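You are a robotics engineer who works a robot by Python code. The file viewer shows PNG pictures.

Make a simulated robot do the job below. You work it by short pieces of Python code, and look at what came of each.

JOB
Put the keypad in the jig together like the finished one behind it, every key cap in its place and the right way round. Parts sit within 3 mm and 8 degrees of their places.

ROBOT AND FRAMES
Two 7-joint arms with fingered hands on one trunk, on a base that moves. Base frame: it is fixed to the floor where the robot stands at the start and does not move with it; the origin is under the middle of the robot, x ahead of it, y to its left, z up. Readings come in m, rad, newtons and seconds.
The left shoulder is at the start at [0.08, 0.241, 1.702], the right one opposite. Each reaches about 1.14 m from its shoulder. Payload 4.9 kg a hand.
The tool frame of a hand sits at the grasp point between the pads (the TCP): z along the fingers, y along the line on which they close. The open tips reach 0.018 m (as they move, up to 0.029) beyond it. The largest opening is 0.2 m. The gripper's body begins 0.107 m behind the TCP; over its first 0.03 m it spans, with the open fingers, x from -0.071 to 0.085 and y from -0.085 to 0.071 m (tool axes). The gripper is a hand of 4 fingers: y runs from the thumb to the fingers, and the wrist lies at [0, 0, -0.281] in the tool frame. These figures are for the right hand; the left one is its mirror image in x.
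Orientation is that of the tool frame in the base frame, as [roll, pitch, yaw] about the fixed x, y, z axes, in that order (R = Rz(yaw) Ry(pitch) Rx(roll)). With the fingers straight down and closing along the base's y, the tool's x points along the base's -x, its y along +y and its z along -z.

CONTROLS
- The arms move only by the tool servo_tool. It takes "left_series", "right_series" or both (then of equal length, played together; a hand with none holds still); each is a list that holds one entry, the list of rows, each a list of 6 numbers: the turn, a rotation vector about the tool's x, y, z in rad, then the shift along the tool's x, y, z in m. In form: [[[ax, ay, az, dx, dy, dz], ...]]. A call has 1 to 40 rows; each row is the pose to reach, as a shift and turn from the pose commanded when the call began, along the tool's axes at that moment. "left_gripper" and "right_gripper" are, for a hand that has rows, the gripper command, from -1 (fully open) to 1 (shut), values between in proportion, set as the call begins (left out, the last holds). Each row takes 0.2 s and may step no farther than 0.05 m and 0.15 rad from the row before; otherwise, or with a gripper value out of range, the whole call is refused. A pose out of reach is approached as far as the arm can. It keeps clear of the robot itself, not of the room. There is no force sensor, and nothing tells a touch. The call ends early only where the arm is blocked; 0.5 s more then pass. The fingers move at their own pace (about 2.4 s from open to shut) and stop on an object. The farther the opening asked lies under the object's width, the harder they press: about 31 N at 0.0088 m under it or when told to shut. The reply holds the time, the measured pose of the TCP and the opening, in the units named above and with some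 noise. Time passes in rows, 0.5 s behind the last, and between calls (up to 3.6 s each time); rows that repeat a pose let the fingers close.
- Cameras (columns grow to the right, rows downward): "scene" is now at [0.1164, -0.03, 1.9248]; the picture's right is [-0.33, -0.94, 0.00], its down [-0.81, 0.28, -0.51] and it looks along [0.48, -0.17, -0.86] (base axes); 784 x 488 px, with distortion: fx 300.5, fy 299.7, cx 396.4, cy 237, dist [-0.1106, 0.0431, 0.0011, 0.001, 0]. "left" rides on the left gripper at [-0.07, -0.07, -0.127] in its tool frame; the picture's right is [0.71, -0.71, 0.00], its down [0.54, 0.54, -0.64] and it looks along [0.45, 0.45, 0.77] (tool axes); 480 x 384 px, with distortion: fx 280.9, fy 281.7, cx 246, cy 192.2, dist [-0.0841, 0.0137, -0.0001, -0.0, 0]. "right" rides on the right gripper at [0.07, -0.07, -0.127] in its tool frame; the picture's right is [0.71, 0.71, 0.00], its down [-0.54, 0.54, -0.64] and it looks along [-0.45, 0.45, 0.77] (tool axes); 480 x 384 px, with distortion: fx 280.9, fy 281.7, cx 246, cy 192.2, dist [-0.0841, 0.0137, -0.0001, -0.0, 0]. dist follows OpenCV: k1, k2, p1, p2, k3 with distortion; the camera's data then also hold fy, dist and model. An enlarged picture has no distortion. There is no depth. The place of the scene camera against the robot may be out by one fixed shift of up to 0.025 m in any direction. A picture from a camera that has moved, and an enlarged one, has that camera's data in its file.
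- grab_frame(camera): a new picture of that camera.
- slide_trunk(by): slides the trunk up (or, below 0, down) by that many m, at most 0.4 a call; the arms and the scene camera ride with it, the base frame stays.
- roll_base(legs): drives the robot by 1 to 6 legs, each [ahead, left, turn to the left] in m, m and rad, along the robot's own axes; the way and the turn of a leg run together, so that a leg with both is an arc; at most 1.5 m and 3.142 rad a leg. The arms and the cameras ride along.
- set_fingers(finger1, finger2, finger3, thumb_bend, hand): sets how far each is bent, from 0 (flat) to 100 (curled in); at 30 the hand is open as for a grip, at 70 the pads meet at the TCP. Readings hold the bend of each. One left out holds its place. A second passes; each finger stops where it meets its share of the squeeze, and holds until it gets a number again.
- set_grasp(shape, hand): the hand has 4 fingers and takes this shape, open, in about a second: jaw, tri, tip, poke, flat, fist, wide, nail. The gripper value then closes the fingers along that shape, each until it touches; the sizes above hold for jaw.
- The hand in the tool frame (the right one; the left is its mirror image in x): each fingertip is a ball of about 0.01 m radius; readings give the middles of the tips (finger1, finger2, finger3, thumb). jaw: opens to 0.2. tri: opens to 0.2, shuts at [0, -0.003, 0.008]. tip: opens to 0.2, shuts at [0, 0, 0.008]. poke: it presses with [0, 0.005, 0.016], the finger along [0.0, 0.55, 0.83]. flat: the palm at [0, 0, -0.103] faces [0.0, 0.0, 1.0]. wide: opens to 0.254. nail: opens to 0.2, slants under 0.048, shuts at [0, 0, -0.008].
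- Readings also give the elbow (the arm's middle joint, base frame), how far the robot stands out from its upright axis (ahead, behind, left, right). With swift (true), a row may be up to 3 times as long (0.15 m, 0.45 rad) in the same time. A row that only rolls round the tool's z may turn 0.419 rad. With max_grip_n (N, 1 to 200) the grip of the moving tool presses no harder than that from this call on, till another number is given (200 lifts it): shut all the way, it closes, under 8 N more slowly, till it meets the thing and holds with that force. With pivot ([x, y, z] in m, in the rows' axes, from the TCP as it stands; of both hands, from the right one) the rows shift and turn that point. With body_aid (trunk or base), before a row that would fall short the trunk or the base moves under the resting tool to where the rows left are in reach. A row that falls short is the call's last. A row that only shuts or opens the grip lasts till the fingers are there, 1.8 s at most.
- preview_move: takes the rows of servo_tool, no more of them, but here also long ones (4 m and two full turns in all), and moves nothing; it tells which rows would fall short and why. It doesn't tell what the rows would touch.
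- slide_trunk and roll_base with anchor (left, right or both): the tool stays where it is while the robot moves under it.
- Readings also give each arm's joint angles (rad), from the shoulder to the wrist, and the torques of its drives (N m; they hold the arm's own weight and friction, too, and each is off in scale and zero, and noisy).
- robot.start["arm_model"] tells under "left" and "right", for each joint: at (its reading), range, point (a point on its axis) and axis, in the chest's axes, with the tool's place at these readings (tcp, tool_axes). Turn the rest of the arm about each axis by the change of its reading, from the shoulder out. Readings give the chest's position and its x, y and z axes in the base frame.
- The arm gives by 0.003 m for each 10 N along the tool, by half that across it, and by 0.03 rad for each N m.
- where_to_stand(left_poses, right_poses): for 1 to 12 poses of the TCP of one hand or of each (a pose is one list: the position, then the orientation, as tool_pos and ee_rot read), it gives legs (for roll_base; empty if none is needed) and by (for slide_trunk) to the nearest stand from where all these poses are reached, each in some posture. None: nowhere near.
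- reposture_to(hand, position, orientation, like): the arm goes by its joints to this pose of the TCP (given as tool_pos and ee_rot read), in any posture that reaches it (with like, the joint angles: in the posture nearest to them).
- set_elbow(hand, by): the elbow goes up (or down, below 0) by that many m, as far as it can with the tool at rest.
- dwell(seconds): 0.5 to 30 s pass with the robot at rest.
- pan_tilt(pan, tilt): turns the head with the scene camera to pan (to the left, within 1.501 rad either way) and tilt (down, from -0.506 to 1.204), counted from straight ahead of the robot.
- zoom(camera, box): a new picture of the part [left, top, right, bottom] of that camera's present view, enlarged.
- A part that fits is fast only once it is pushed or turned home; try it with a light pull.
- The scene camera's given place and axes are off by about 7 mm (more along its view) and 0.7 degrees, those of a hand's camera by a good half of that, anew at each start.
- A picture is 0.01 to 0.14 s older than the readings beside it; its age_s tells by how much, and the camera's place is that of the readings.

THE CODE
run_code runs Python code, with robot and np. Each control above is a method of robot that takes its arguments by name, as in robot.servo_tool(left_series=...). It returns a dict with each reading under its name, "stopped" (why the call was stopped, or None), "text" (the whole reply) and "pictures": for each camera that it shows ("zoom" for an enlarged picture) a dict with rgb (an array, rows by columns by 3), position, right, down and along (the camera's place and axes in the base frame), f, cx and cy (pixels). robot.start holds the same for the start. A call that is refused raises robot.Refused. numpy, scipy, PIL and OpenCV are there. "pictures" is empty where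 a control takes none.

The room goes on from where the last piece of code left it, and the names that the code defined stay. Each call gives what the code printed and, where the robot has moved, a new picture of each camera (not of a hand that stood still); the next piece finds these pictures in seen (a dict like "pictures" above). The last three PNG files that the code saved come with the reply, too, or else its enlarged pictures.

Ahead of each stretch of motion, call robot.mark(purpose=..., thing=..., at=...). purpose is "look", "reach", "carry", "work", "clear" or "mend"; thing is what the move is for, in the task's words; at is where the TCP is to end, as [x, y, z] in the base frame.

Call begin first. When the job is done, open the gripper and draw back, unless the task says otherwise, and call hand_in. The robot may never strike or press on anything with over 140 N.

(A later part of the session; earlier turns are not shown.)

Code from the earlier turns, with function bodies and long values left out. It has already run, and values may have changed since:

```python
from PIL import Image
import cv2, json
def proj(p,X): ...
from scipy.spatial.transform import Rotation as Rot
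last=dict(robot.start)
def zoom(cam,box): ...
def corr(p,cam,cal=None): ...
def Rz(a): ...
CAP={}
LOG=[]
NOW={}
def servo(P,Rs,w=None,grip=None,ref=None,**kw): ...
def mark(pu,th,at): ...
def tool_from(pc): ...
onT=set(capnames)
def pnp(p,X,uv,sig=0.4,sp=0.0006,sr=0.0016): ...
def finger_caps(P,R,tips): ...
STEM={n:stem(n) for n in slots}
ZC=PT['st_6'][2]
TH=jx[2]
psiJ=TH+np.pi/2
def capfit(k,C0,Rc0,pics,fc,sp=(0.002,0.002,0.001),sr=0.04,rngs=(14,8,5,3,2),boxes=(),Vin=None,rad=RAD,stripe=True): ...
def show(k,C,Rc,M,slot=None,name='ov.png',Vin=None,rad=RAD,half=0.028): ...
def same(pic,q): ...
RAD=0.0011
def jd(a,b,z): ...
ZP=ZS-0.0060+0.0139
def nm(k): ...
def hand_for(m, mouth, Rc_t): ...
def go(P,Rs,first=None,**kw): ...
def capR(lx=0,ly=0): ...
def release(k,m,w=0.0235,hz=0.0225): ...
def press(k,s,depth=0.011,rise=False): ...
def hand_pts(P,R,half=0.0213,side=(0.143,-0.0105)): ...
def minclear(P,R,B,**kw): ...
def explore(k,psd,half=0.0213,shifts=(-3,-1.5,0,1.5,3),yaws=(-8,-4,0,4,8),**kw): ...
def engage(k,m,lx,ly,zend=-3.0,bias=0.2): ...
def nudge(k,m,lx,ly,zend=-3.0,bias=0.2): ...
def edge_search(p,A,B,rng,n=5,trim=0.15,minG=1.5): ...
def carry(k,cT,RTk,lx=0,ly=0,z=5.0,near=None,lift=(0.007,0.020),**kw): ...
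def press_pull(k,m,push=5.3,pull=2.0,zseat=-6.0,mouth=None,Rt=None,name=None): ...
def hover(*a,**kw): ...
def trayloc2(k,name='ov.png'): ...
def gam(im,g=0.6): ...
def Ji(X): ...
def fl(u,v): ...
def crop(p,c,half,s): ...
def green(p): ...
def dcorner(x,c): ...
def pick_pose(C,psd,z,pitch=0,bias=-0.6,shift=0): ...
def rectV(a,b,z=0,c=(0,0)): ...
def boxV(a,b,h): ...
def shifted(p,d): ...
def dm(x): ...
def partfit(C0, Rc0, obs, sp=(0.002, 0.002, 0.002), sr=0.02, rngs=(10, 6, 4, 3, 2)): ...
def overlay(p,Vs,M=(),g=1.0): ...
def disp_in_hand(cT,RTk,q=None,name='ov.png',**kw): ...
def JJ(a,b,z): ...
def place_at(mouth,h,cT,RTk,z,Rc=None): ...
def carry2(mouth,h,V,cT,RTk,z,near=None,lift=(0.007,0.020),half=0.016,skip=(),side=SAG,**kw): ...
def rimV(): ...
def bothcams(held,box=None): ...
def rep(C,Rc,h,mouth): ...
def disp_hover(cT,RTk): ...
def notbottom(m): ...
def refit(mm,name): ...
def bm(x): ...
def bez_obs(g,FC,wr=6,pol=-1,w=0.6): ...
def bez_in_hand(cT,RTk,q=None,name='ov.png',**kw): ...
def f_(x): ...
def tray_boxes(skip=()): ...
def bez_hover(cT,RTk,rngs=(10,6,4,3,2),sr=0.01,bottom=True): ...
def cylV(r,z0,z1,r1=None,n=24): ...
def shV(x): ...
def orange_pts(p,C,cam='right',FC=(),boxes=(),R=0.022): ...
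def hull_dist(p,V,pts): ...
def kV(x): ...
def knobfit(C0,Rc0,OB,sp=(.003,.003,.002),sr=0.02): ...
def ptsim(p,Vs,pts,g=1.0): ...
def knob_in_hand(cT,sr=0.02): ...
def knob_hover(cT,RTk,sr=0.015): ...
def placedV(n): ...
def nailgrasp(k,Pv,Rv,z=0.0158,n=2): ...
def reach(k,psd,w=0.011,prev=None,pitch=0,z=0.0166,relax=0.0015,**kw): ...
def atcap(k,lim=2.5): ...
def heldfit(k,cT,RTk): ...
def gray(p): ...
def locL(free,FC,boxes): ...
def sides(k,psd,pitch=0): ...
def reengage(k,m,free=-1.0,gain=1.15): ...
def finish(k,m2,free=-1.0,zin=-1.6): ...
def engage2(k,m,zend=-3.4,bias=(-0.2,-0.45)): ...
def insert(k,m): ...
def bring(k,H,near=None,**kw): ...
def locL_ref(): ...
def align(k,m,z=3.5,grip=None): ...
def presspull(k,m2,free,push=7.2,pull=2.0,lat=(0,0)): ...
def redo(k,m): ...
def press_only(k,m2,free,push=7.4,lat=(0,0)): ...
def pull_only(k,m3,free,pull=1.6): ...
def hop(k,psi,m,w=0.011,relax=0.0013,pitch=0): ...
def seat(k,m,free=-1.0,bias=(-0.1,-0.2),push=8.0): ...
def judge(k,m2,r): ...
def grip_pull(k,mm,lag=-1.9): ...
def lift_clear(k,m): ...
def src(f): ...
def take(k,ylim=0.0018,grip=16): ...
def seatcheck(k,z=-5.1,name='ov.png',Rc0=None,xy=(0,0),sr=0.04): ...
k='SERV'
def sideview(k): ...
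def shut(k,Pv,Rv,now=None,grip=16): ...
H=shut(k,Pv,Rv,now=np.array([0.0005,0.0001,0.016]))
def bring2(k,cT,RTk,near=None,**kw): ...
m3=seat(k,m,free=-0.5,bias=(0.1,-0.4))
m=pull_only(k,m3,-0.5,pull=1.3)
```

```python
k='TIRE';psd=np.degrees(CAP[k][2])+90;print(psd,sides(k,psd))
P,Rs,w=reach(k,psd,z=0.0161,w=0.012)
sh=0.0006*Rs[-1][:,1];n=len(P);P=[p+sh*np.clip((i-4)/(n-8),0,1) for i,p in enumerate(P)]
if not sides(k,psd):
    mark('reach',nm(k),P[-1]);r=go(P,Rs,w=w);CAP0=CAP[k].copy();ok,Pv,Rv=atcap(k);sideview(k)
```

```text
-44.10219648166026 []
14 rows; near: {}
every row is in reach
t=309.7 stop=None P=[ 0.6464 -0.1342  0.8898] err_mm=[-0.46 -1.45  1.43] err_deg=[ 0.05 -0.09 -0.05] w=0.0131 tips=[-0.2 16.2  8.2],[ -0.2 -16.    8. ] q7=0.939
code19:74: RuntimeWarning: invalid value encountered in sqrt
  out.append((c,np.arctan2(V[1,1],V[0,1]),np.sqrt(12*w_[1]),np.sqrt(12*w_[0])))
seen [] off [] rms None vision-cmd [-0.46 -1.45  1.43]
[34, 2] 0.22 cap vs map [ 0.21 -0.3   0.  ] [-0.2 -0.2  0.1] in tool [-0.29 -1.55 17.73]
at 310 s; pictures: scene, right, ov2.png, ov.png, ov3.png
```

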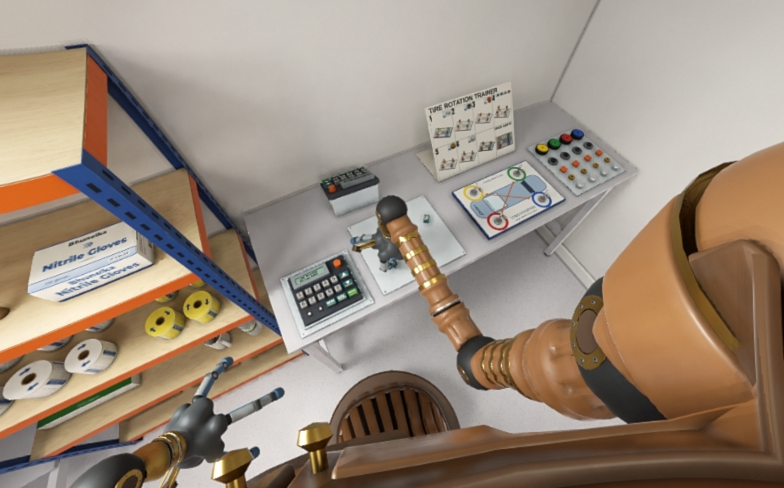

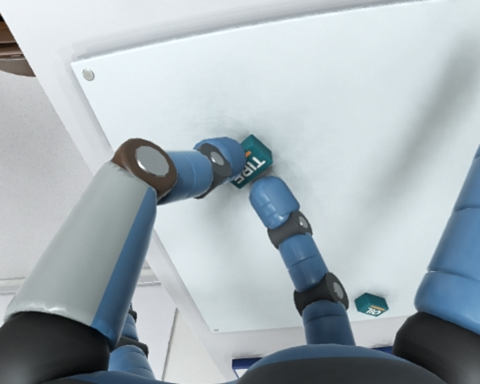

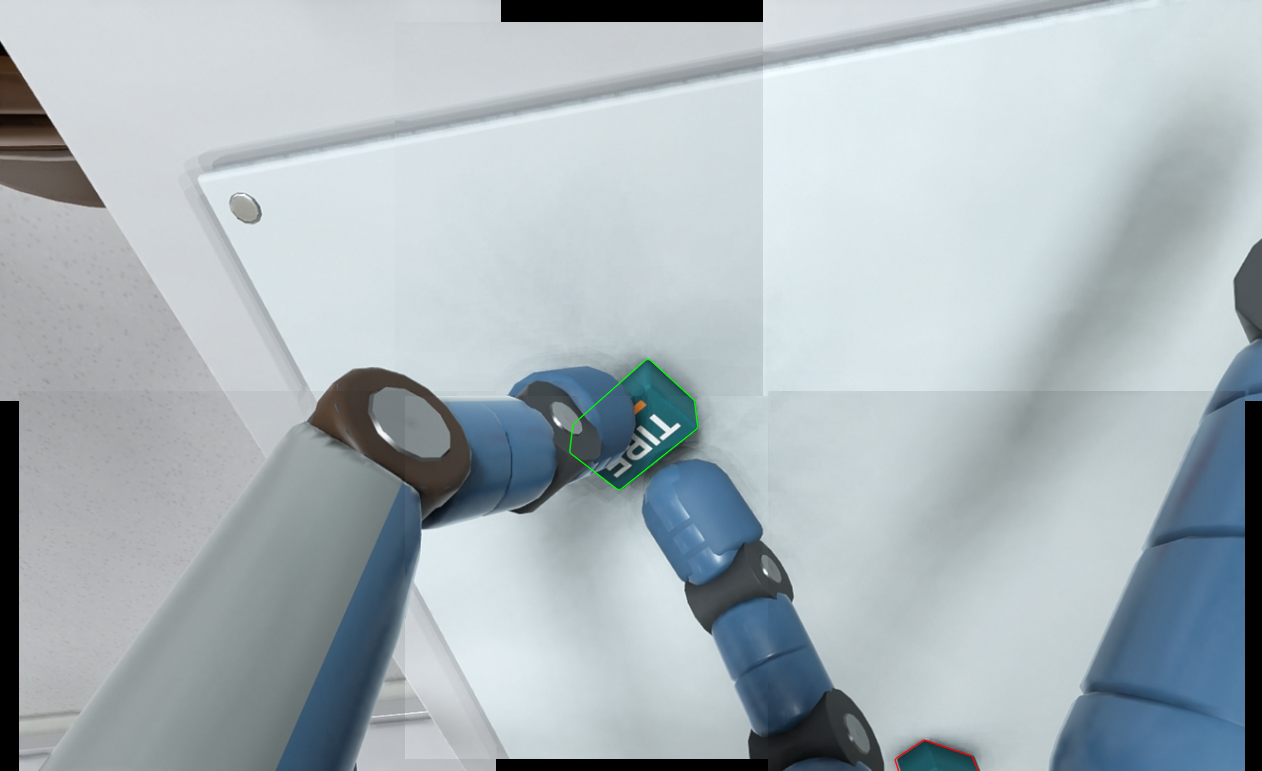

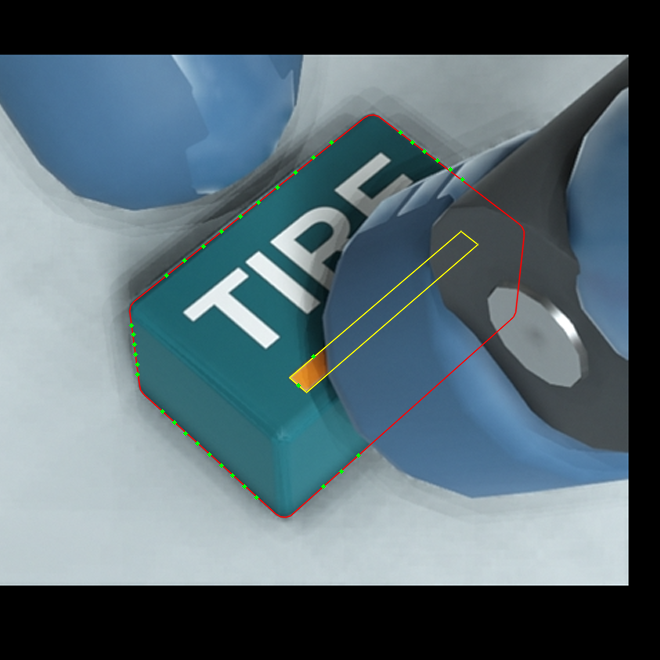

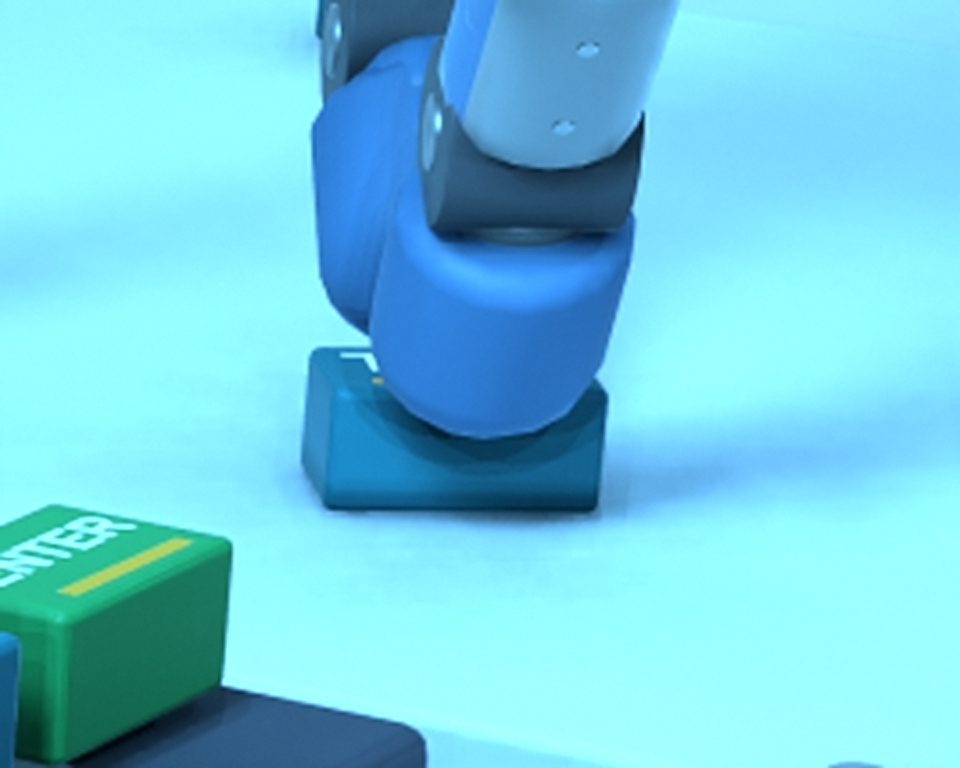

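```python
def twoloc(names,maps):
    g0=robot.grab_frame(camera='right')['pictures']['right'];q=corr(g0,'right');P_,R_=tool_from(q);FC=finger_caps(P_,R_,last['right_fingertips']);X=[];UV=[]
    for n,mp in zip(names,maps):
        C0=np.r_[mp[:2],ZC];u,v=proj(q,C0-[0,0,0.005])[0];gb=same(zoom('right',[u-45,v-36,u+45,v+36]),q)
        C,Rc,M,info=capfit(n,C0,Rz(mp[2]),[('right',gb)],FC,rngs=(18,12,8,5,3,2),sp=(.002,.002,.00002),sr=0.002,rad=RAD);print(n,info['n'],info['med'],((C-C0)*1000).round(2))
        X.append(C0-[0,0,0.005]);UV.append(proj(q,C-[0,0,0.005])[0])
    q2,d,rms=pnp(q,X,UV);Pv,Rv=tool_from(q2);print('rms',rms,'vision-cmd',((Pv-NOW['cmd'][0])*1000).round(2),'in tool',(Rv.T@(np.r_[maps[0][:2],ZC-0.0002]-Pv)*1000).round(2));return Pv,Rv
Pv,Rv=twoloc(['TIRE','OIL'],[CAP0,CAP['OIL']])
Pv,Rv=twoloc(['TIRE','OIL'],[CAP0,CAP['OIL']])
print(np.array(last['right_tool_pos'])-NOW['cmd'][0])
```

```text
TIRE [34, 2] 0.19 [ 0.17 -0.15 -0.  ]
OIL [31, 22] 0.25 [ 0.87 -0.08  0.  ]
rms 0.16080662988700006 vision-cmd [-0.69 -1.46  1.27] in tool [-0.06 -1.75 17.57]
TIRE [34, 2] 0.18 [ 0.17 -0.15 -0.  ]
OIL [31, 22] 0.25 [ 0.87 -0.08  0.  ]
rms 0.1610173420919491 vision-cmd [-0.69 -1.46  1.27] in tool [-0.06 -1.75 17.57]
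[-0.0009 -0.0004  0.0012]
at 310 s; pictures: 2525_zoom.png, 2527_zoom.png, 2528_zoom.png
```

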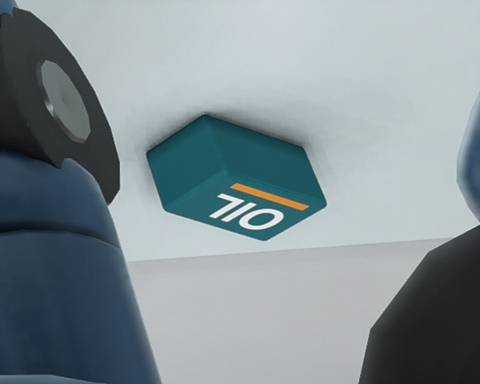

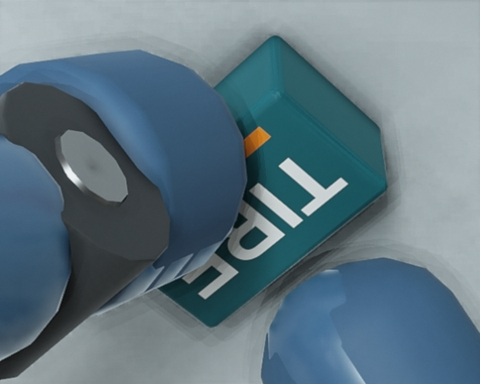

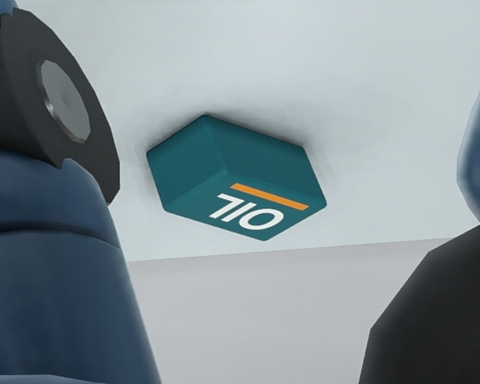

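```python
c0,R0=NOW['cmd'];d=R0@np.array([0,-0.0004,0.0017]);mark('reach',nm(k),c0+d);r=servo([c0+d],[R0],ref=NOW['cmd'])
Pv,Rv=twoloc(['TIRE','OIL'],[CAP0,CAP['OIL']]);now=Rv.T@(np.r_[CAP0[:2],ZC-0.0002]-Pv)
H=shut(k,Pv,Rv,now=now) if (now[2]<0.017 and abs(now[1]+0.001)<0.0015) else None
sideview(k)
```

```text
t=310.2 stop=None P=[ 0.6451 -0.1334  0.8874] err_mm=[-1.46 -0.92  0.72] err_deg=[ 0.06 -0.09 -0.11] w=0.0132 tips=[-0.2 16.2  8.2],[ -0.2 -16.    8. ] q7=0.939
TIRE [34, 2] 0.24 [-1.03  0.29 -0.  ]
OIL [30, 22] 0.24 [-0.72  0.39  0.  ]
rms 0.15603572838492796 vision-cmd [-0.61 -1.16  0.72] in tool [-0.33 -1.21 15.32]
t=311.5 stop=None P=[ 0.6454 -0.1335  0.8875] err_mm=[-1.04 -1.19  0.19] err_deg=[ 0.02 -0.02 -0.12] w=0.0081 tips=[0.3 9.1 5.4],[ -0.2 -12.7   7.1] q7=0.941
[[0.1346, -0.0003, -0.0047], [0.0003, 0.0091, 0.0054], [-0.1361, 0.0001, -0.0046], [-0.0002, -0.0127, 0.0071]]
[23, 0] 0.14 held [-0.99 -2.58 16.33] [ 0.2  0.8 -1.1]
at 312 s; pictures: scene, right, ov3.png
```

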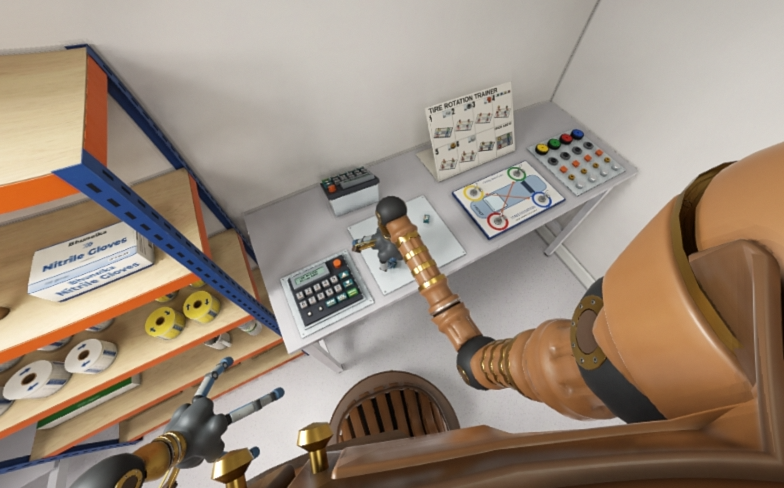

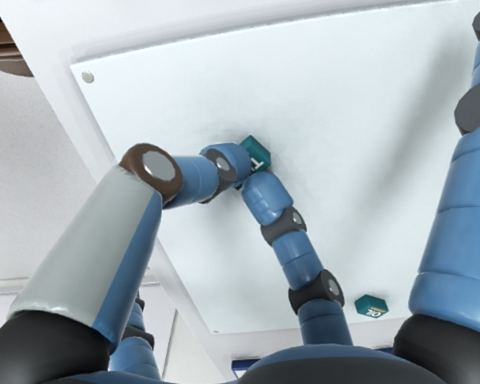

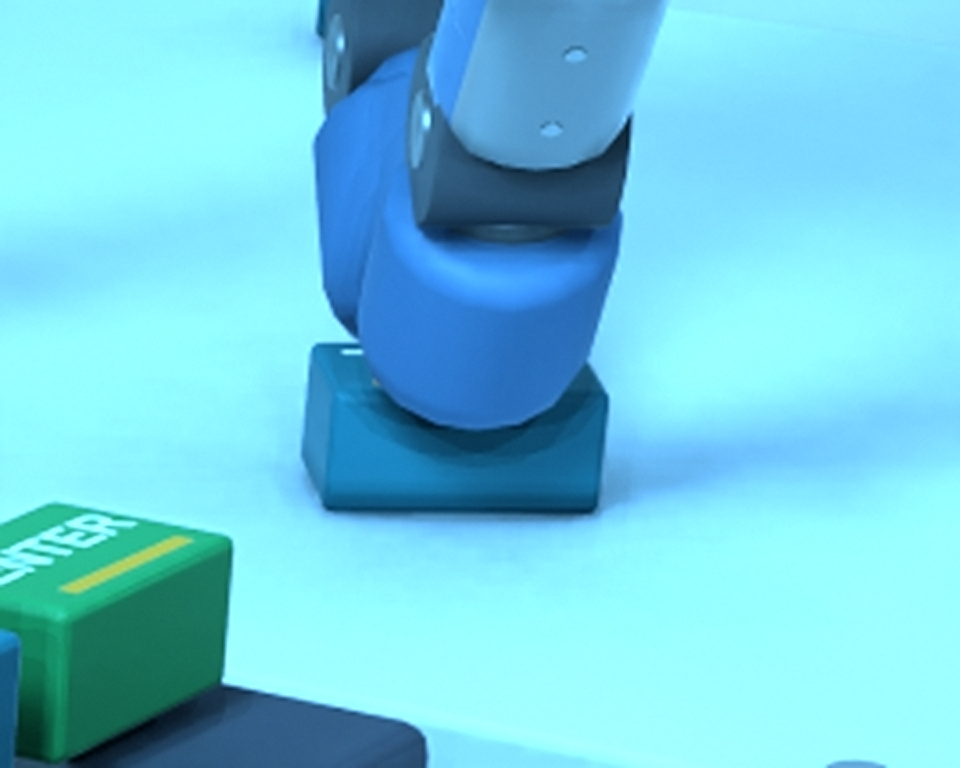

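```python
def heldfit2(k,cT,RT0,name='ov.png',sz=0.0007):
    g=zoom('right',[205,125,295,197]);p=corr(g,'right');P_,R_=tool_from(p);FC=finger_caps(P_,R_,last['right_fingertips'])
    C3,Rc3,M,info=capfit(k,P_+R_@cT,R_@RT0,[('right',p)],FC,rngs=(14,10,7,5,3,2),sp=(.002,.002,sz),sr=0.06,rad=RAD)
    c=R_.T@(C3-P_);print(info['n'],info['med'],(c*1000).round(2),np.degrees(Rot.from_matrix((R_@RT0).T@Rc3).as_rotvec()).round(1));show(k,C3,Rc3,M,rad=RAD,name=name);return c,R_.T@Rc3
c,RTk=heldfit2(k,np.array([-0.0006,-0.002,0.0155]),H[1])
print({a:b for a,b in last.items() if 'right' in a and ('finger' in a or 'bend' in a or 'torq' in a)})
for L in LOG[-60:]:
    t=np.array(L[8]);
    if abs(t[1,1]-t[3,1])<0.026: print(L[0],(t[1]*1000).round(1),(t[3]*1000).round(1),(t[0]*1000).round(0))
```

```text
[23, 0] 0.22 [-0.83 -2.83 15.76] [-0.   1.2 -1.2]
{'right_bend': [12.0, 71.0, 12.0, 68.0], 'right_fingertips': [[0.1346, -0.0003, -0.0047], [0.0003, 0.0091, 0.0054], [-0.1361, 0.0001, -0.0046], [-0.0002, -0.0127, 0.0071]], 'right_joint torques': [0.38, 12.89, 1.34, 12.66, 0.02, 0.0, 0.03]}
215.6 [-0.2 10.8  7.4] [-0.5 -8.3  7.3] [124.  -1.   3.]
216.3 [-0.2 10.8  7.4] [-0.5 -8.3  7.3] [124.   0.   4.]
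216.6 [-0.2 10.8  7.4] [-0.5 -8.3  7.3] [124.   0.   4.]
220.0 [-0.3 10.5  9.7] [-0.1 -7.7  8. ] [127.  -0.   1.]
220.7 [-0.3 10.5  9.7] [-0.1 -7.7  8. ] [117.  -1.   6.]
221.3 [-0.3 10.5  9.7] [-0.1 -7.7  8. ] [117.  -1.   6.]
222.6 [-0.3 10.5  9.7] [ 0.2 -6.9  7.4] [117.  -1.   6.]
223.5 [ 0.3 11.6  8.9] [ 0.2 -6.9  7.4] [117.  -1.   6.]
224.2 [ 0.3 11.6  8.9] [ 0.2 -6.9  7.4] [117.  -1.   6.]
228.2 [0.5 8.4 7.9] [-0.1 -9.5  8.4] [119.  -0.   6.]
231.8 [ 0.  10.1  9.3] [-0.5 -7.5  7.8] [121.   1.   4.]
232.7 [ 0.  10.1  9.3] [-0.5 -7.5  7.8] [116.   0.   6.]
233.8 [ 0.  10.1  9.3] [-0.5 -7.5  7.8] [116.   0.   6.]
234.7 [ 0.2 11.8  9.8] [-0.5 -7.5  7.8] [116.   0.   6.]
235.5 [0.3 9.6 8.9] [-0.5 -7.5  7.8] [116.   0.   6.]
240.8 [0.5 9.6 8. ] [ 0.1 -8.8  8.1] [141.   0.  -8.]
244.2 [0.5 9.6 8. ] [ 0.6 -7.5  8. ] [116.   1.   6.]
245.4 [ 0.4 10.7  8.4] [-0.4 -8.   6.5] [116.   1.   6.]
246.3 [ 0.4 10.7  8.4] [-0.4 -8.   6.5] [116.   1.   6.]
247.0 [-0.1  9.9  8.3] [-0.4 -8.   6.5] [116.   1.   6.]
251.8 [0.  8.8 8. ] [ 0.4 -9.1  7.8] [138.  -1.  -7.]
255.7 [-0.3  8.6  8.6] [ 0.4 -9.1  7.8] [116.   0.   5.]
256.8 [-0.3  8.6  8.6] [ 0.4 -9.1  7.8] [116.   0.   5.]
257.6 [0.4 9.3 7.9] [ 0.  -9.8  7.7] [116.   0.   5.]
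258.3 [0.1 8.8 9.1] [ 0.  -9.8  7.7] [116.   0.   5.]
258.7 [0.1 8.8 9.1] [ 0.  -9.8  7.7] [116.   0.   5.]
263.5 [0.  8.5 8.2] [  0.3 -10.2   8.6] [139.   0.  -8.]
269.3 [0.  8.5 8.2] [  0.3 -10.2   8.6] [116.  -0.   7.]
270.4 [0.  8.5 8.2] [-0.7 -9.4  8.1] [116.  -0.   7.]
271.3 [0.  8.5 8.2] [-0.5 -9.8  7.9] [116.  -0.   7.]
272.1 [0.  8.5 8.2] [-0.5 -9.8  7.9] [116.  -0.   7.]
275.6 [-0.5 10.2  8.6] [ 0.2 -9.2  7.9] [124.  -0.   2.]
276.0 [-0.5 10.2  8.6] [ 0.2 -9.2  7.9] [117.   0.   5.]
276.3 [-0.5 10.2  8.6] [ 0.2 -9.2  7.9] [117.   0.   5.]
279.9 [0.2 9.3 7.6] [ -0.3 -10.2   7.8] [124.   0.   4.]
285.3 [0.1 9.7 7. ] [-0.1 -9.5  7.9] [137.  -1.  -6.]
291.2 [0.1 9.7 7. ] [-0.1 -9.5  7.9] [115.  -0.   6.]
292.5 [-0.2  8.8  8.8] [-0.1 -9.5  7.9] [115.  -0.   6.]
293.3 [-0.2  8.8  8.8] [-0.1 -9.5  7.9] [115.  -0.   6.]
294.3 [-0.2  8.8  8.8] [-0.1 -9.5  7.9] [115.  -0.   6.]
299.6 [0.3 8.  8.4] [ -0.3 -10.5   9.4] [137.   0.  -5.]
300.4 [0.3 8.  8.4] [ -0.3 -10.5   9.4] [124.   1.   4.]
303.7 [0.3 8.  8.4] [-0.4 -9.3  9.5] [116.  -0.   6.]
304.9 [0.3 8.  8.4] [-0.4 -9.3  9.5] [116.  -0.   6.]
305.7 [0.3 8.  8.4] [ -0.5 -10.1   9.2] [116.  -0.   6.]
306.5 [0.3 8.  8.4] [ -0.5 -10.1   9.2] [116.  -0.   6.]
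311.5 [0.3 9.1 5.4] [ -0.2 -12.7   7.1] [135.  -0.  -5.]
at 312 s; pictures: ov.png
```

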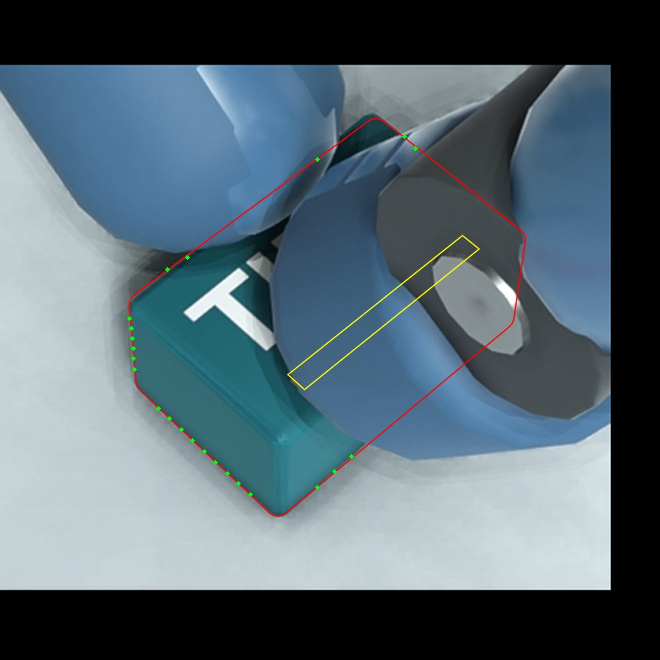

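```python
g=robot.grab_frame(camera='right');print({a:b for a,b in g.items() if a!='pictures' and a!='text' and ('right' in a or a=='time')})
for L in LOG:
    t=np.array(L[8]);
    if 0.0205<abs(t[1,1]-t[3,1])<0.029: print(L[0],(t[1]*1000).round(1),(t[3]*1000).round(1),(t[0]*1000).round(0))
```

```text
{}
35.1 [-0.1 10.2  4.1] [  0.4 -12.8   5.7] [120.  -0.   5.]
134.7 [-5.1 11.9  9. ] [  0.4 -11.4   7.8] [129.   0.  -0.]
135.8 [-5.1 11.9  9. ] [ 0.3 -9.9  8. ] [114.   0.   6.]
138.1 [-3.6 12.   9.1] [  0.7 -10.7   7.7] [114.   0.   6.]
139.3 [-3.6 12.   9.1] [  0.7 -10.7   7.7] [114.   0.   6.]
140.3 [-3.6 12.   9.1] [ -0.2 -10.1   7.5] [114.   0.   6.]
141.8 [-3.6 12.   9.1] [ -0.2 -11.2   8.3] [114.   0.   6.]
144.8 [ 0.  14.4  8. ] [  0.  -14.3   8. ] [145.   1. -12.]
148.6 [-0.4 12.1  8.5] [  0.1 -10.2   7.6] [140.  -0.  -8.]
311.5 [0.3 9.1 5.4] [ -0.2 -12.7   7.1] [135.  -0.  -5.]
at 312 s; pictures: none, as the robot has not moved
```

```python
c0,R0=NOW['cmd'];t=c0+[0,0,0.008];mark('carry',nm(k),t)
r=servo([c0,c0+[0,0,0.003],t],[R0]*3,ref=NOW['cmd']);print(r['right_fingertips'],r['right_bend'])
sideview(k);c,RTk=heldfit2(k,c,H[1])
```

```text
t=312.6 stop=None P=[ 0.6456 -0.1335  0.8959] err_mm=[-0.84 -1.13  0.64] err_deg=[ 0.05 -0.01 -0.11] w=0.0084 tips=[0.1 7.8 5. ],[ -0.2 -12.7   7.1] q7=0.941
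[[0.1184, 0.0007, 0.0051], [0.0001, 0.0078, 0.005], [-0.1207, 0.0002, 0.0049], [-0.0002, -0.0127, 0.0071]] [24.0, 71.0, 23.0, 68.0]
[23, 0] 0.12 [-0.75 -3.57 15.73] [ 4.6 -0.   0. ]
at 313 s; pictures: scene, right, ov3.png, ov.png
```

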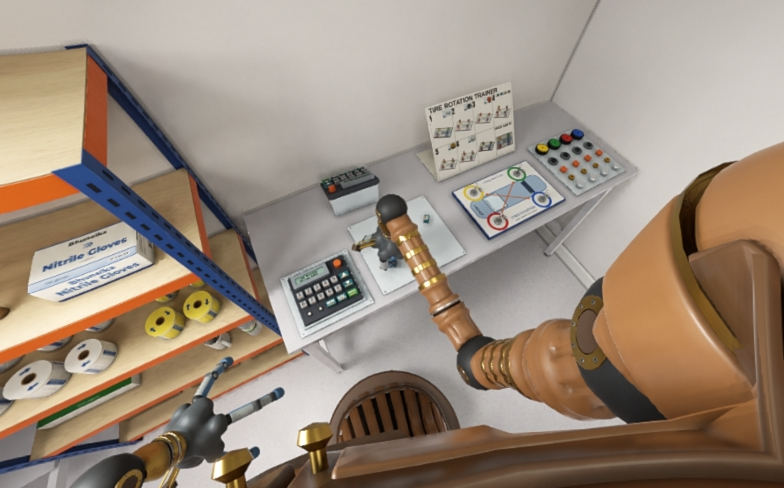

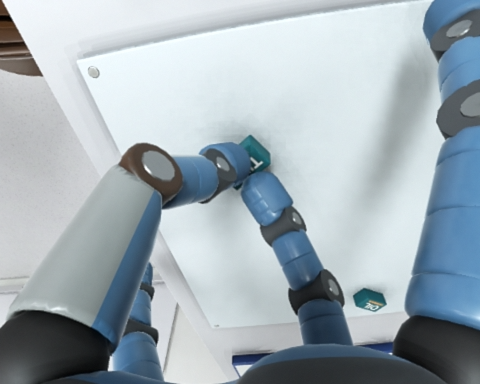

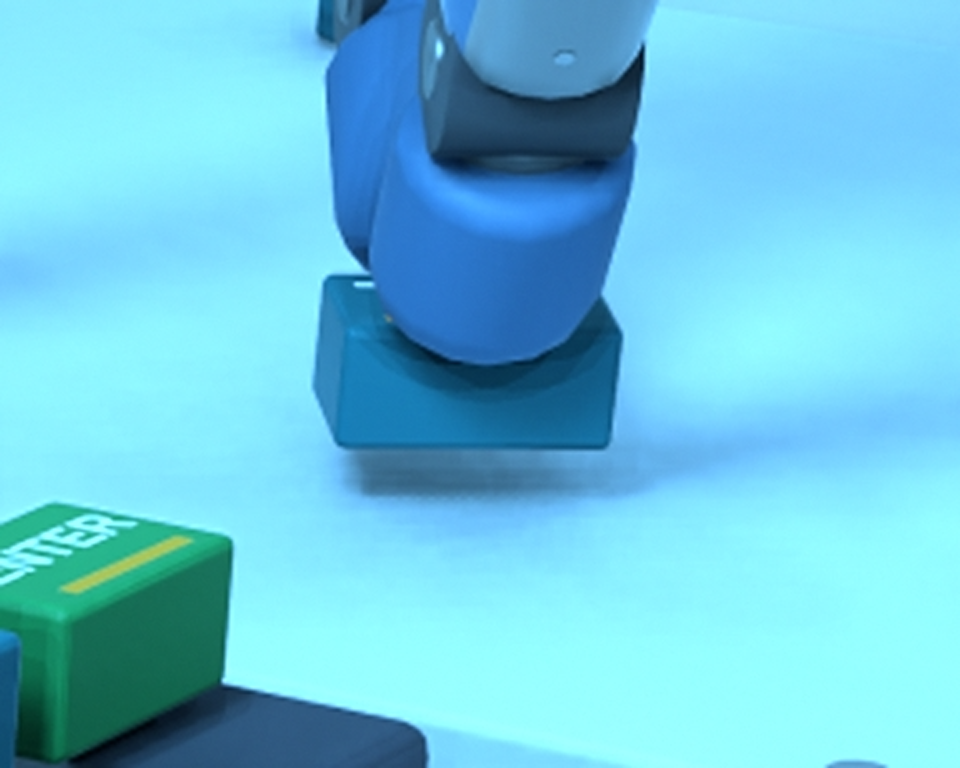

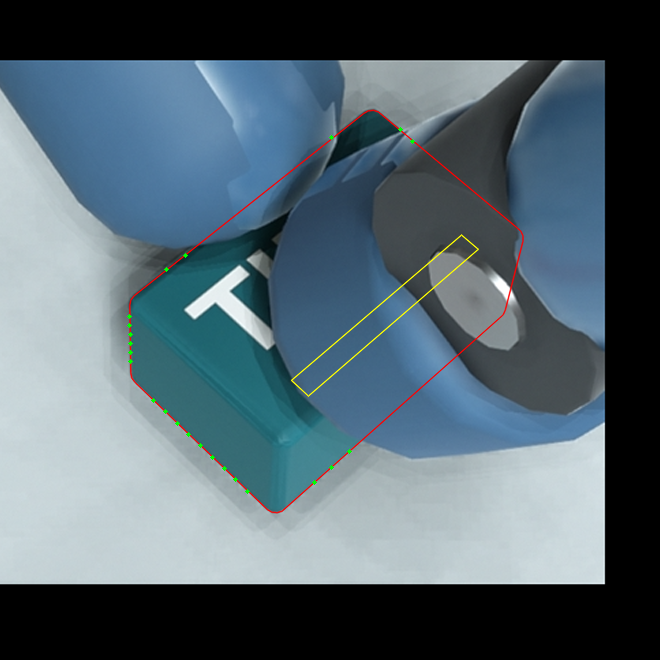

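```python
onT.discard(k);cT1=c.copy();RT1=RTk.copy()
P,Rs=carry(k,cT1,RT1,near=psiJ,ws=0.149,lx=-1.0,ly=1.0,lift=(0.006,));print([((p-NOW['cmd'][0])*1000).round(0) for p in P[:4]])
mark('carry',nm(k),P[-1]);r=go(P[:2],Rs[:2]);print(r['right_fingertips'],r['right_bend'])
c,RTk=heldfit2(k,cT1,RT1)
```

```text
12 rows; near: {}
every row is in reach
cap clearance (np.float64(0.02868297242246414), 'pSERV')
[array([0., 0., 6.]), array([-4., 13., 27.]), array([-16.,  48.,  45.]), array([-28.,  88.,  55.])]
t=313.5 stop=None P=[ 0.6413 -0.1189  0.9226] err_mm=[-0.95  0.38 -0.07] err_deg=[ 0.11 -0.38 -0.14] w=0.0084 tips=[0.1 7.8 5. ],[ -0.2 -12.7   7.1] q7=0.859
[[0.1151, -0.0003, 0.0057], [0.0001, 0.0078, 0.005], [-0.1157, -0.0002, 0.0059], [-0.0002, -0.0127, 0.0071]] [26.0, 71.0, 26.0, 68.0]
[22, 0] 0.07 [-0.61 -3.61 15.42] [-0.6 -0.1 -0.3]
at 314 s; pictures: scene, right, ov.png
```

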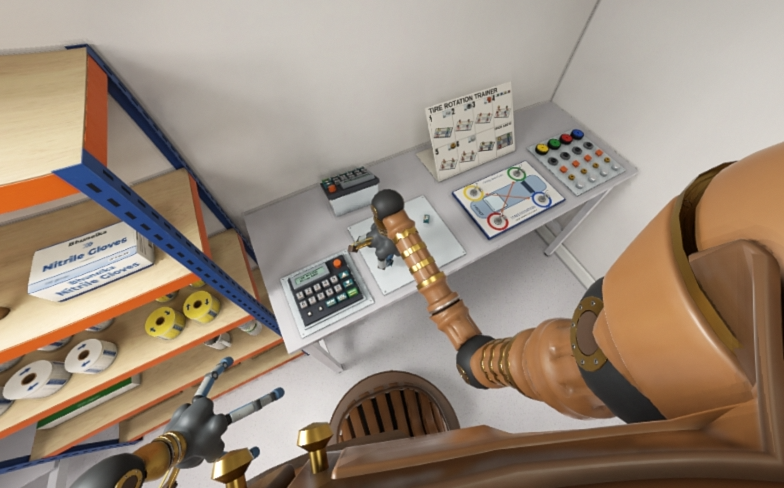

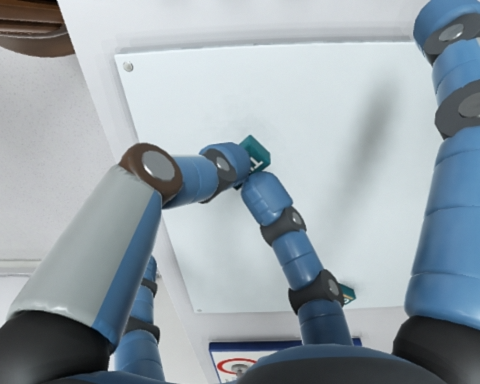

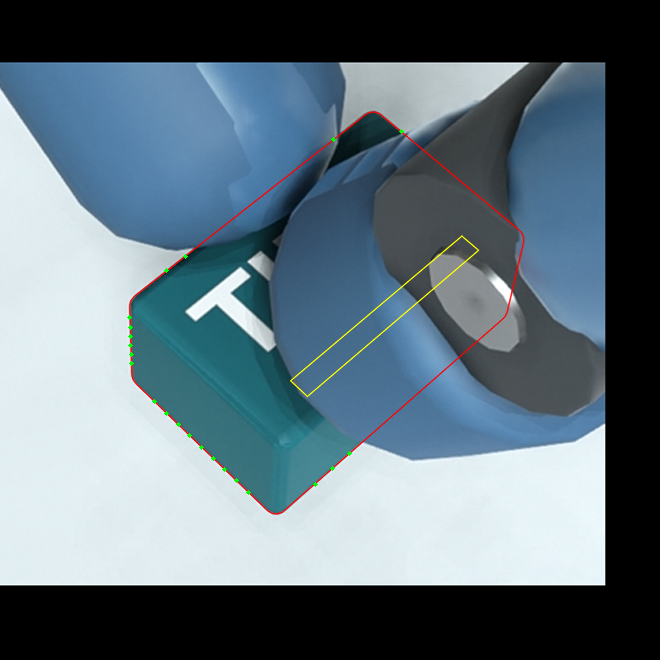

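```python
r=go(P[2:],Rs[2:]);m=hover(k,c,RTk);print(r['right_fingertips'],r['right_joint torques'])
```

```text
t=315.9 stop=None P=[0.5601 0.1334 0.9221] err_mm=[-0.84  1.23 -0.49] err_deg=[ 0.1  -0.06 -0.2 ] w=0.0084 tips=[0.1 7.8 5. ],[ -0.2 -12.7   7.1] q7=0.754
locate right ['OIL', 's7', 's0', 's9', 'sUP', 's5', 's4', 's6', 's2', 's1'] d [ 0.   1.7 -0.5 -1.7  0.9  0.6] med 0.22
left ref 58 d [ 0.13  1.33 -0.89 -1.96  0.01 -0.31] med 0.17
right only [21, 0] 0.05 TIRE: bottom - stem top (right,up,z) mm [-0.22 -1.19  5.55]  rot deg [-1.44  1.03 -0.51]
both [21, 0, 28] 0.39 TIRE: bottom - stem top (right,up,z) mm [-0.19 -1.12  5.47]  rot deg [-0.11  1.1  -0.37]
in tool [-0.23 -4.13 14.81] [1.41 0.11 0.09] vision-cmd [-0.82 -0.53 -0.39]
[[0.1151, -0.0003, 0.0057], [0.0001, 0.0078, 0.005], [-0.1157, -0.0002, 0.0059], [-0.0002, -0.0127, 0.0071]] [-0.06, 16.19, 4.31, 12.63, 0.34, -0.22, 0.11]
at 316 s; pictures: scene, right, ov.png
```

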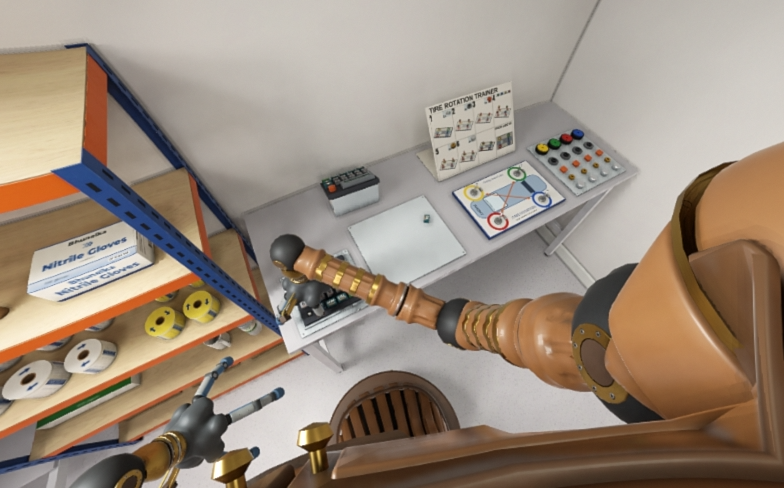

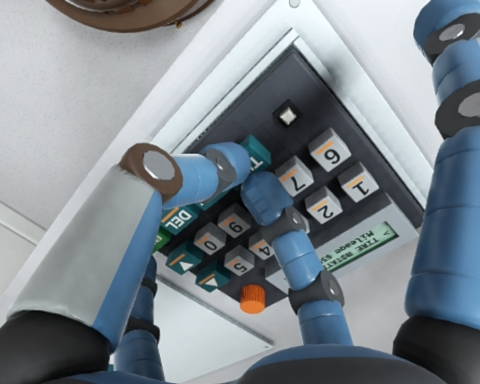

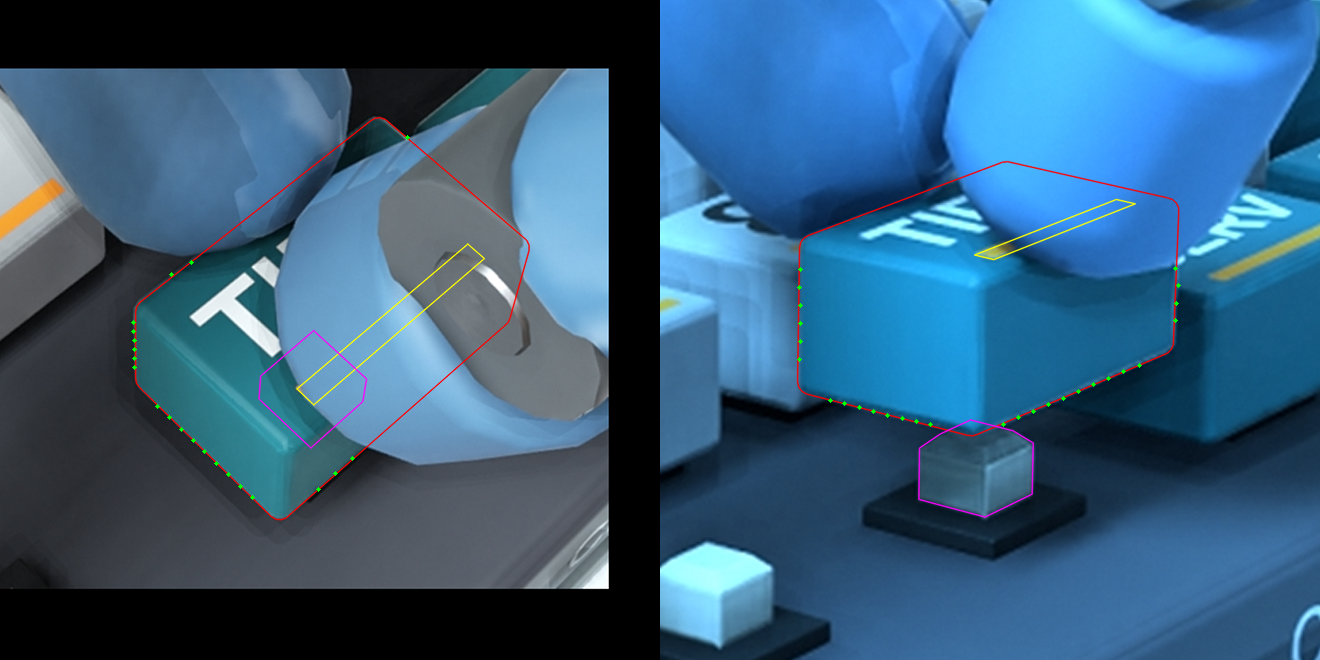

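```python
Ph,Rh=hand_for(m,STEM[k]+jd(0,0,-6),capR());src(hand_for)
t=np.array(last['right_fingertips']);off=m['Pv']-NOW['cmd'][0]
for i in(0,2):
    X=Ph+off+Rh@t[i];print(Ji(X),(X[2]-ZP)*1000)
print(Ji(STEM['ENTER']),Ji(STEM['DEL']),Ji(STEM['OIL']))
pl=robot.grab_frame(camera='left')['pictures']['left'];X=m['Pv']+m['Rv']@t[2];u,v=proj(corr(pl,'left'),X-[0,0,0.01])[0]
g=zoom('left',[u-25,v-20,u+25,v+20]);Image.fromarray(cv2.resize(g['rgb'][::-1,::-1],None,fx=2,fy=2,interpolation=cv2.INTER_CUBIC)).save('ov3.png')
```

```text
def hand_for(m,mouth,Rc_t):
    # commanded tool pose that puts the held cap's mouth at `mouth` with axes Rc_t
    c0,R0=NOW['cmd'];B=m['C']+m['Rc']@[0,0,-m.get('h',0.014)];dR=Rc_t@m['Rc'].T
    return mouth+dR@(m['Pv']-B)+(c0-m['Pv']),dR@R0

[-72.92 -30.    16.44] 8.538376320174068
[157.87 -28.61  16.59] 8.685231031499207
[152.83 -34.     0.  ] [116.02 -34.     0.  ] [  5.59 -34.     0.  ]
at 316 s; pictures: ov3.png
```

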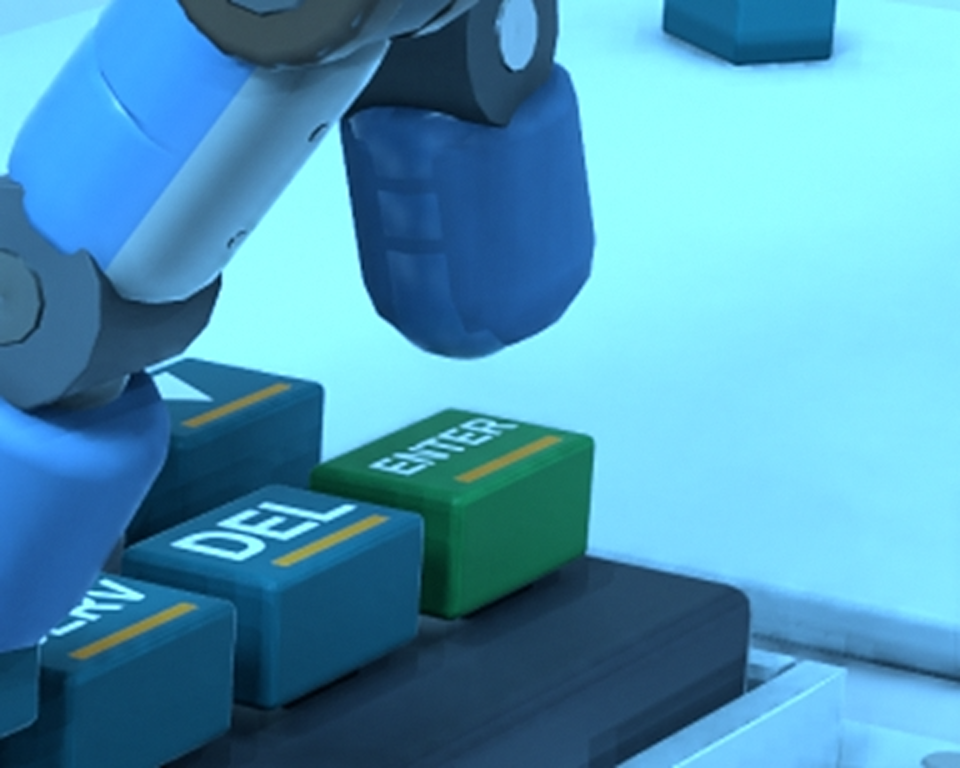

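```python
mt=dict(m);mt['Rc']=Rot.from_rotvec(Rz(TH)@np.array([0,np.radians(0.8),0])).as_matrix()@m['Rc']
Ph,Rh=hand_for(mt,STEM[k]+jd(0,0,-6),capR());X=Ph+off+Rh@t[2];print((X[2]-ZP)*1000)
assert (X[2]-ZP)*1000>9.5
engage2(k,mt,bias=(-0.2,-0.3));m2=hover(k,m['capT'],m['RT'],name='ov2.png');print(last['right_fingertips'],last['right_joint torques'])
```

```text
10.297121382405571
t=317.0 stop=None P=[0.5622 0.1339 0.9129] err_mm=[ 0.59  0.89 -0.79] err_deg=[ 0.1   0.   -0.08] w=0.0084 tips=[0.1 7.8 5. ],[ -0.2 -12.7   7.1] q7=0.764
locate right ['OIL', 's7', 's0', 's9', 'sUP', 's4', 's6', 's2', 's1'] d [-0.   3.   0.3 -2.8  0.5 -0.4] med 0.22
left ref 51 d [-0.04  1.42  0.07 -2.2  -0.   -0.41] med 0.23
right only [20, 0] 0.14 TIRE: bottom - stem top (right,up,z) mm [ 0.4  -0.09 -2.94]  rot deg [-0.46 -0.76  0.17]
both [20, 0, 26] 0.25 TIRE: bottom - stem top (right,up,z) mm [ 0.28 -0.25 -2.72]  rot deg [-0.5  -0.4  -0.12]
in tool [-0.09 -4.19 14.48] [-0.5   0.32 -0.23] vision-cmd [-0.53 -1.02  0.05]
[[0.1151, -0.0003, 0.0057], [0.0001, 0.0078, 0.005], [-0.1157, -0.0002, 0.0059], [-0.0002, -0.0127, 0.0071]] [0.39, 16.53, 4.85, 12.29, 0.12, -0.26, 0.03]
at 317 s; pictures: scene, right, ov2.png
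```

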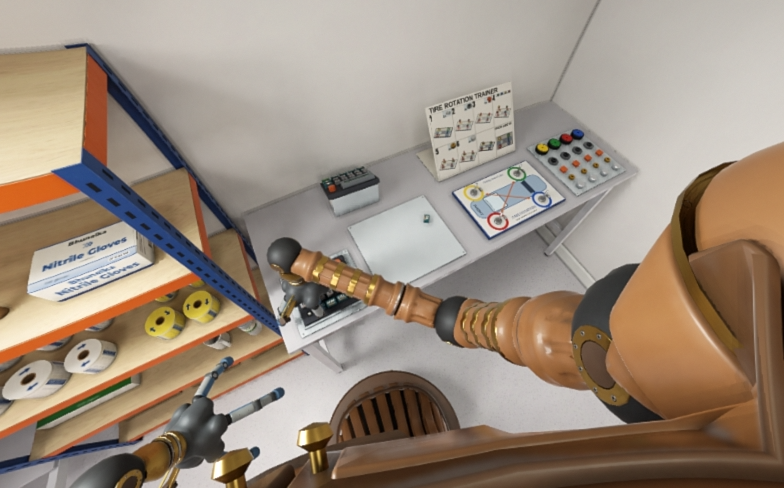

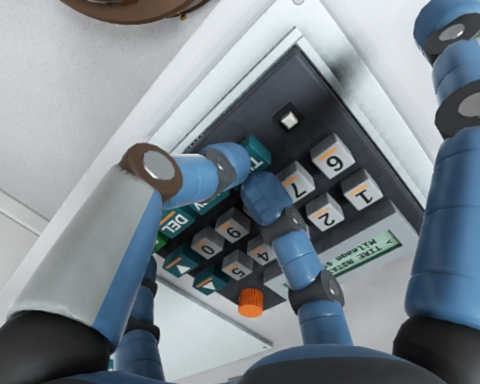

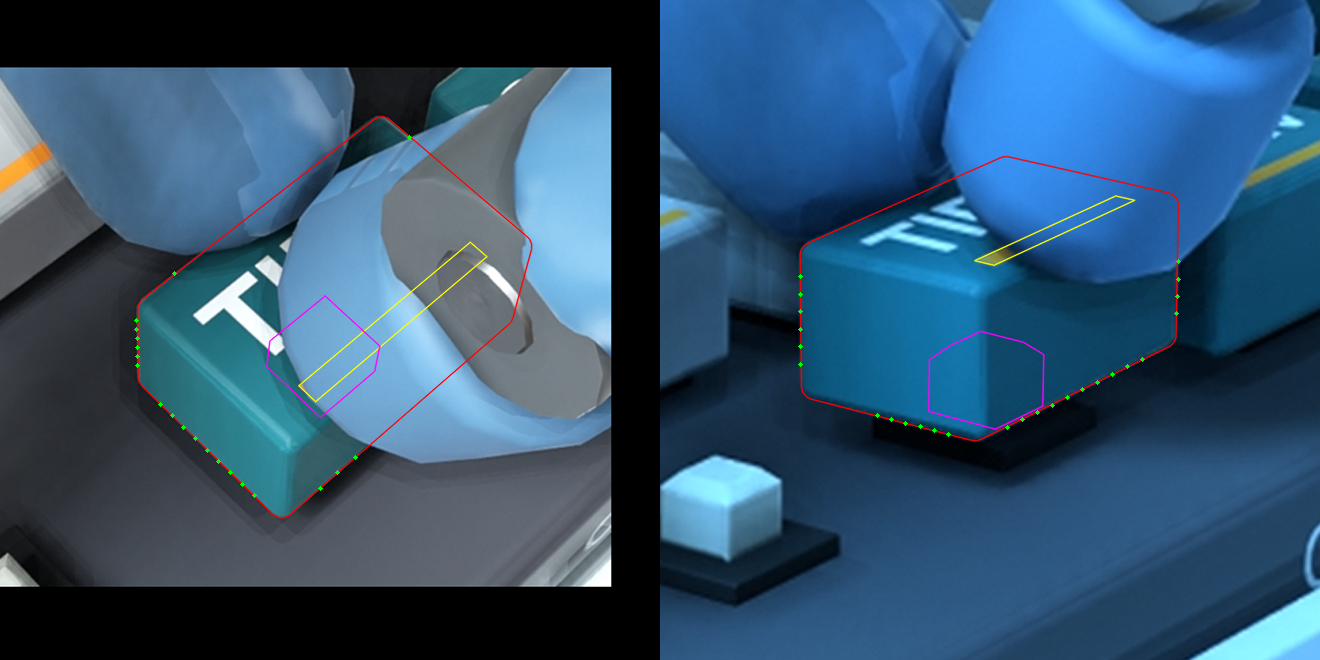

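```python
m3=press_only(k,m2,-0.5,lat=-m2['e'][:2]*0.6,push=8.0);print(last['right_fingertips'],last['right_joint torques'])
```

```text
t=317.9 stop=None P=[0.5611 0.1339 0.9102] err_mm=[-0.67  0.66  7.24] err_deg=[ 0.17  0.02 -0.07] w=0.0084 tips=[0.1 7.8 5. ],[ -0.2 -12.7   7.1] q7=0.763
elbow torque 4.78
locate right ['OIL', 's7', 's0', 's9', 'sUP', 's4', 's6', 's2', 's1'] d [-0.3  2.2  0.2 -1.4  0.9  0.6] med 0.22
left ref 49 d [-0.13  1.5   0.4  -2.67  0.03 -0.8 ] med 0.35
right only [20, 0] 0.15 TIRE: bottom - stem top (right,up,z) mm [ 0.07  0.01 -6.04]  rot deg [-0.45 -0.06 -0.06]
both [19, 0, 28] 0.21 TIRE: bottom - stem top (right,up,z) mm [-0.17 -0.13 -5.88]  rot deg [-0.46  1.43 -0.11]
in tool [-0.39 -4.47 14.29] [0.06 1.81 0.03] vision-cmd [-0.34 -0.87  7.39]
[[0.1151, -0.0003, 0.0057], [0.0001, 0.0078, 0.005], [-0.1157, -0.0002, 0.0059], [-0.0002, -0.0127, 0.0071]] [-0.56, 10.78, 2.45, 4.78, -0.06, 0.61, 0.08]
at 318 s; pictures: scene, ov3.png
```

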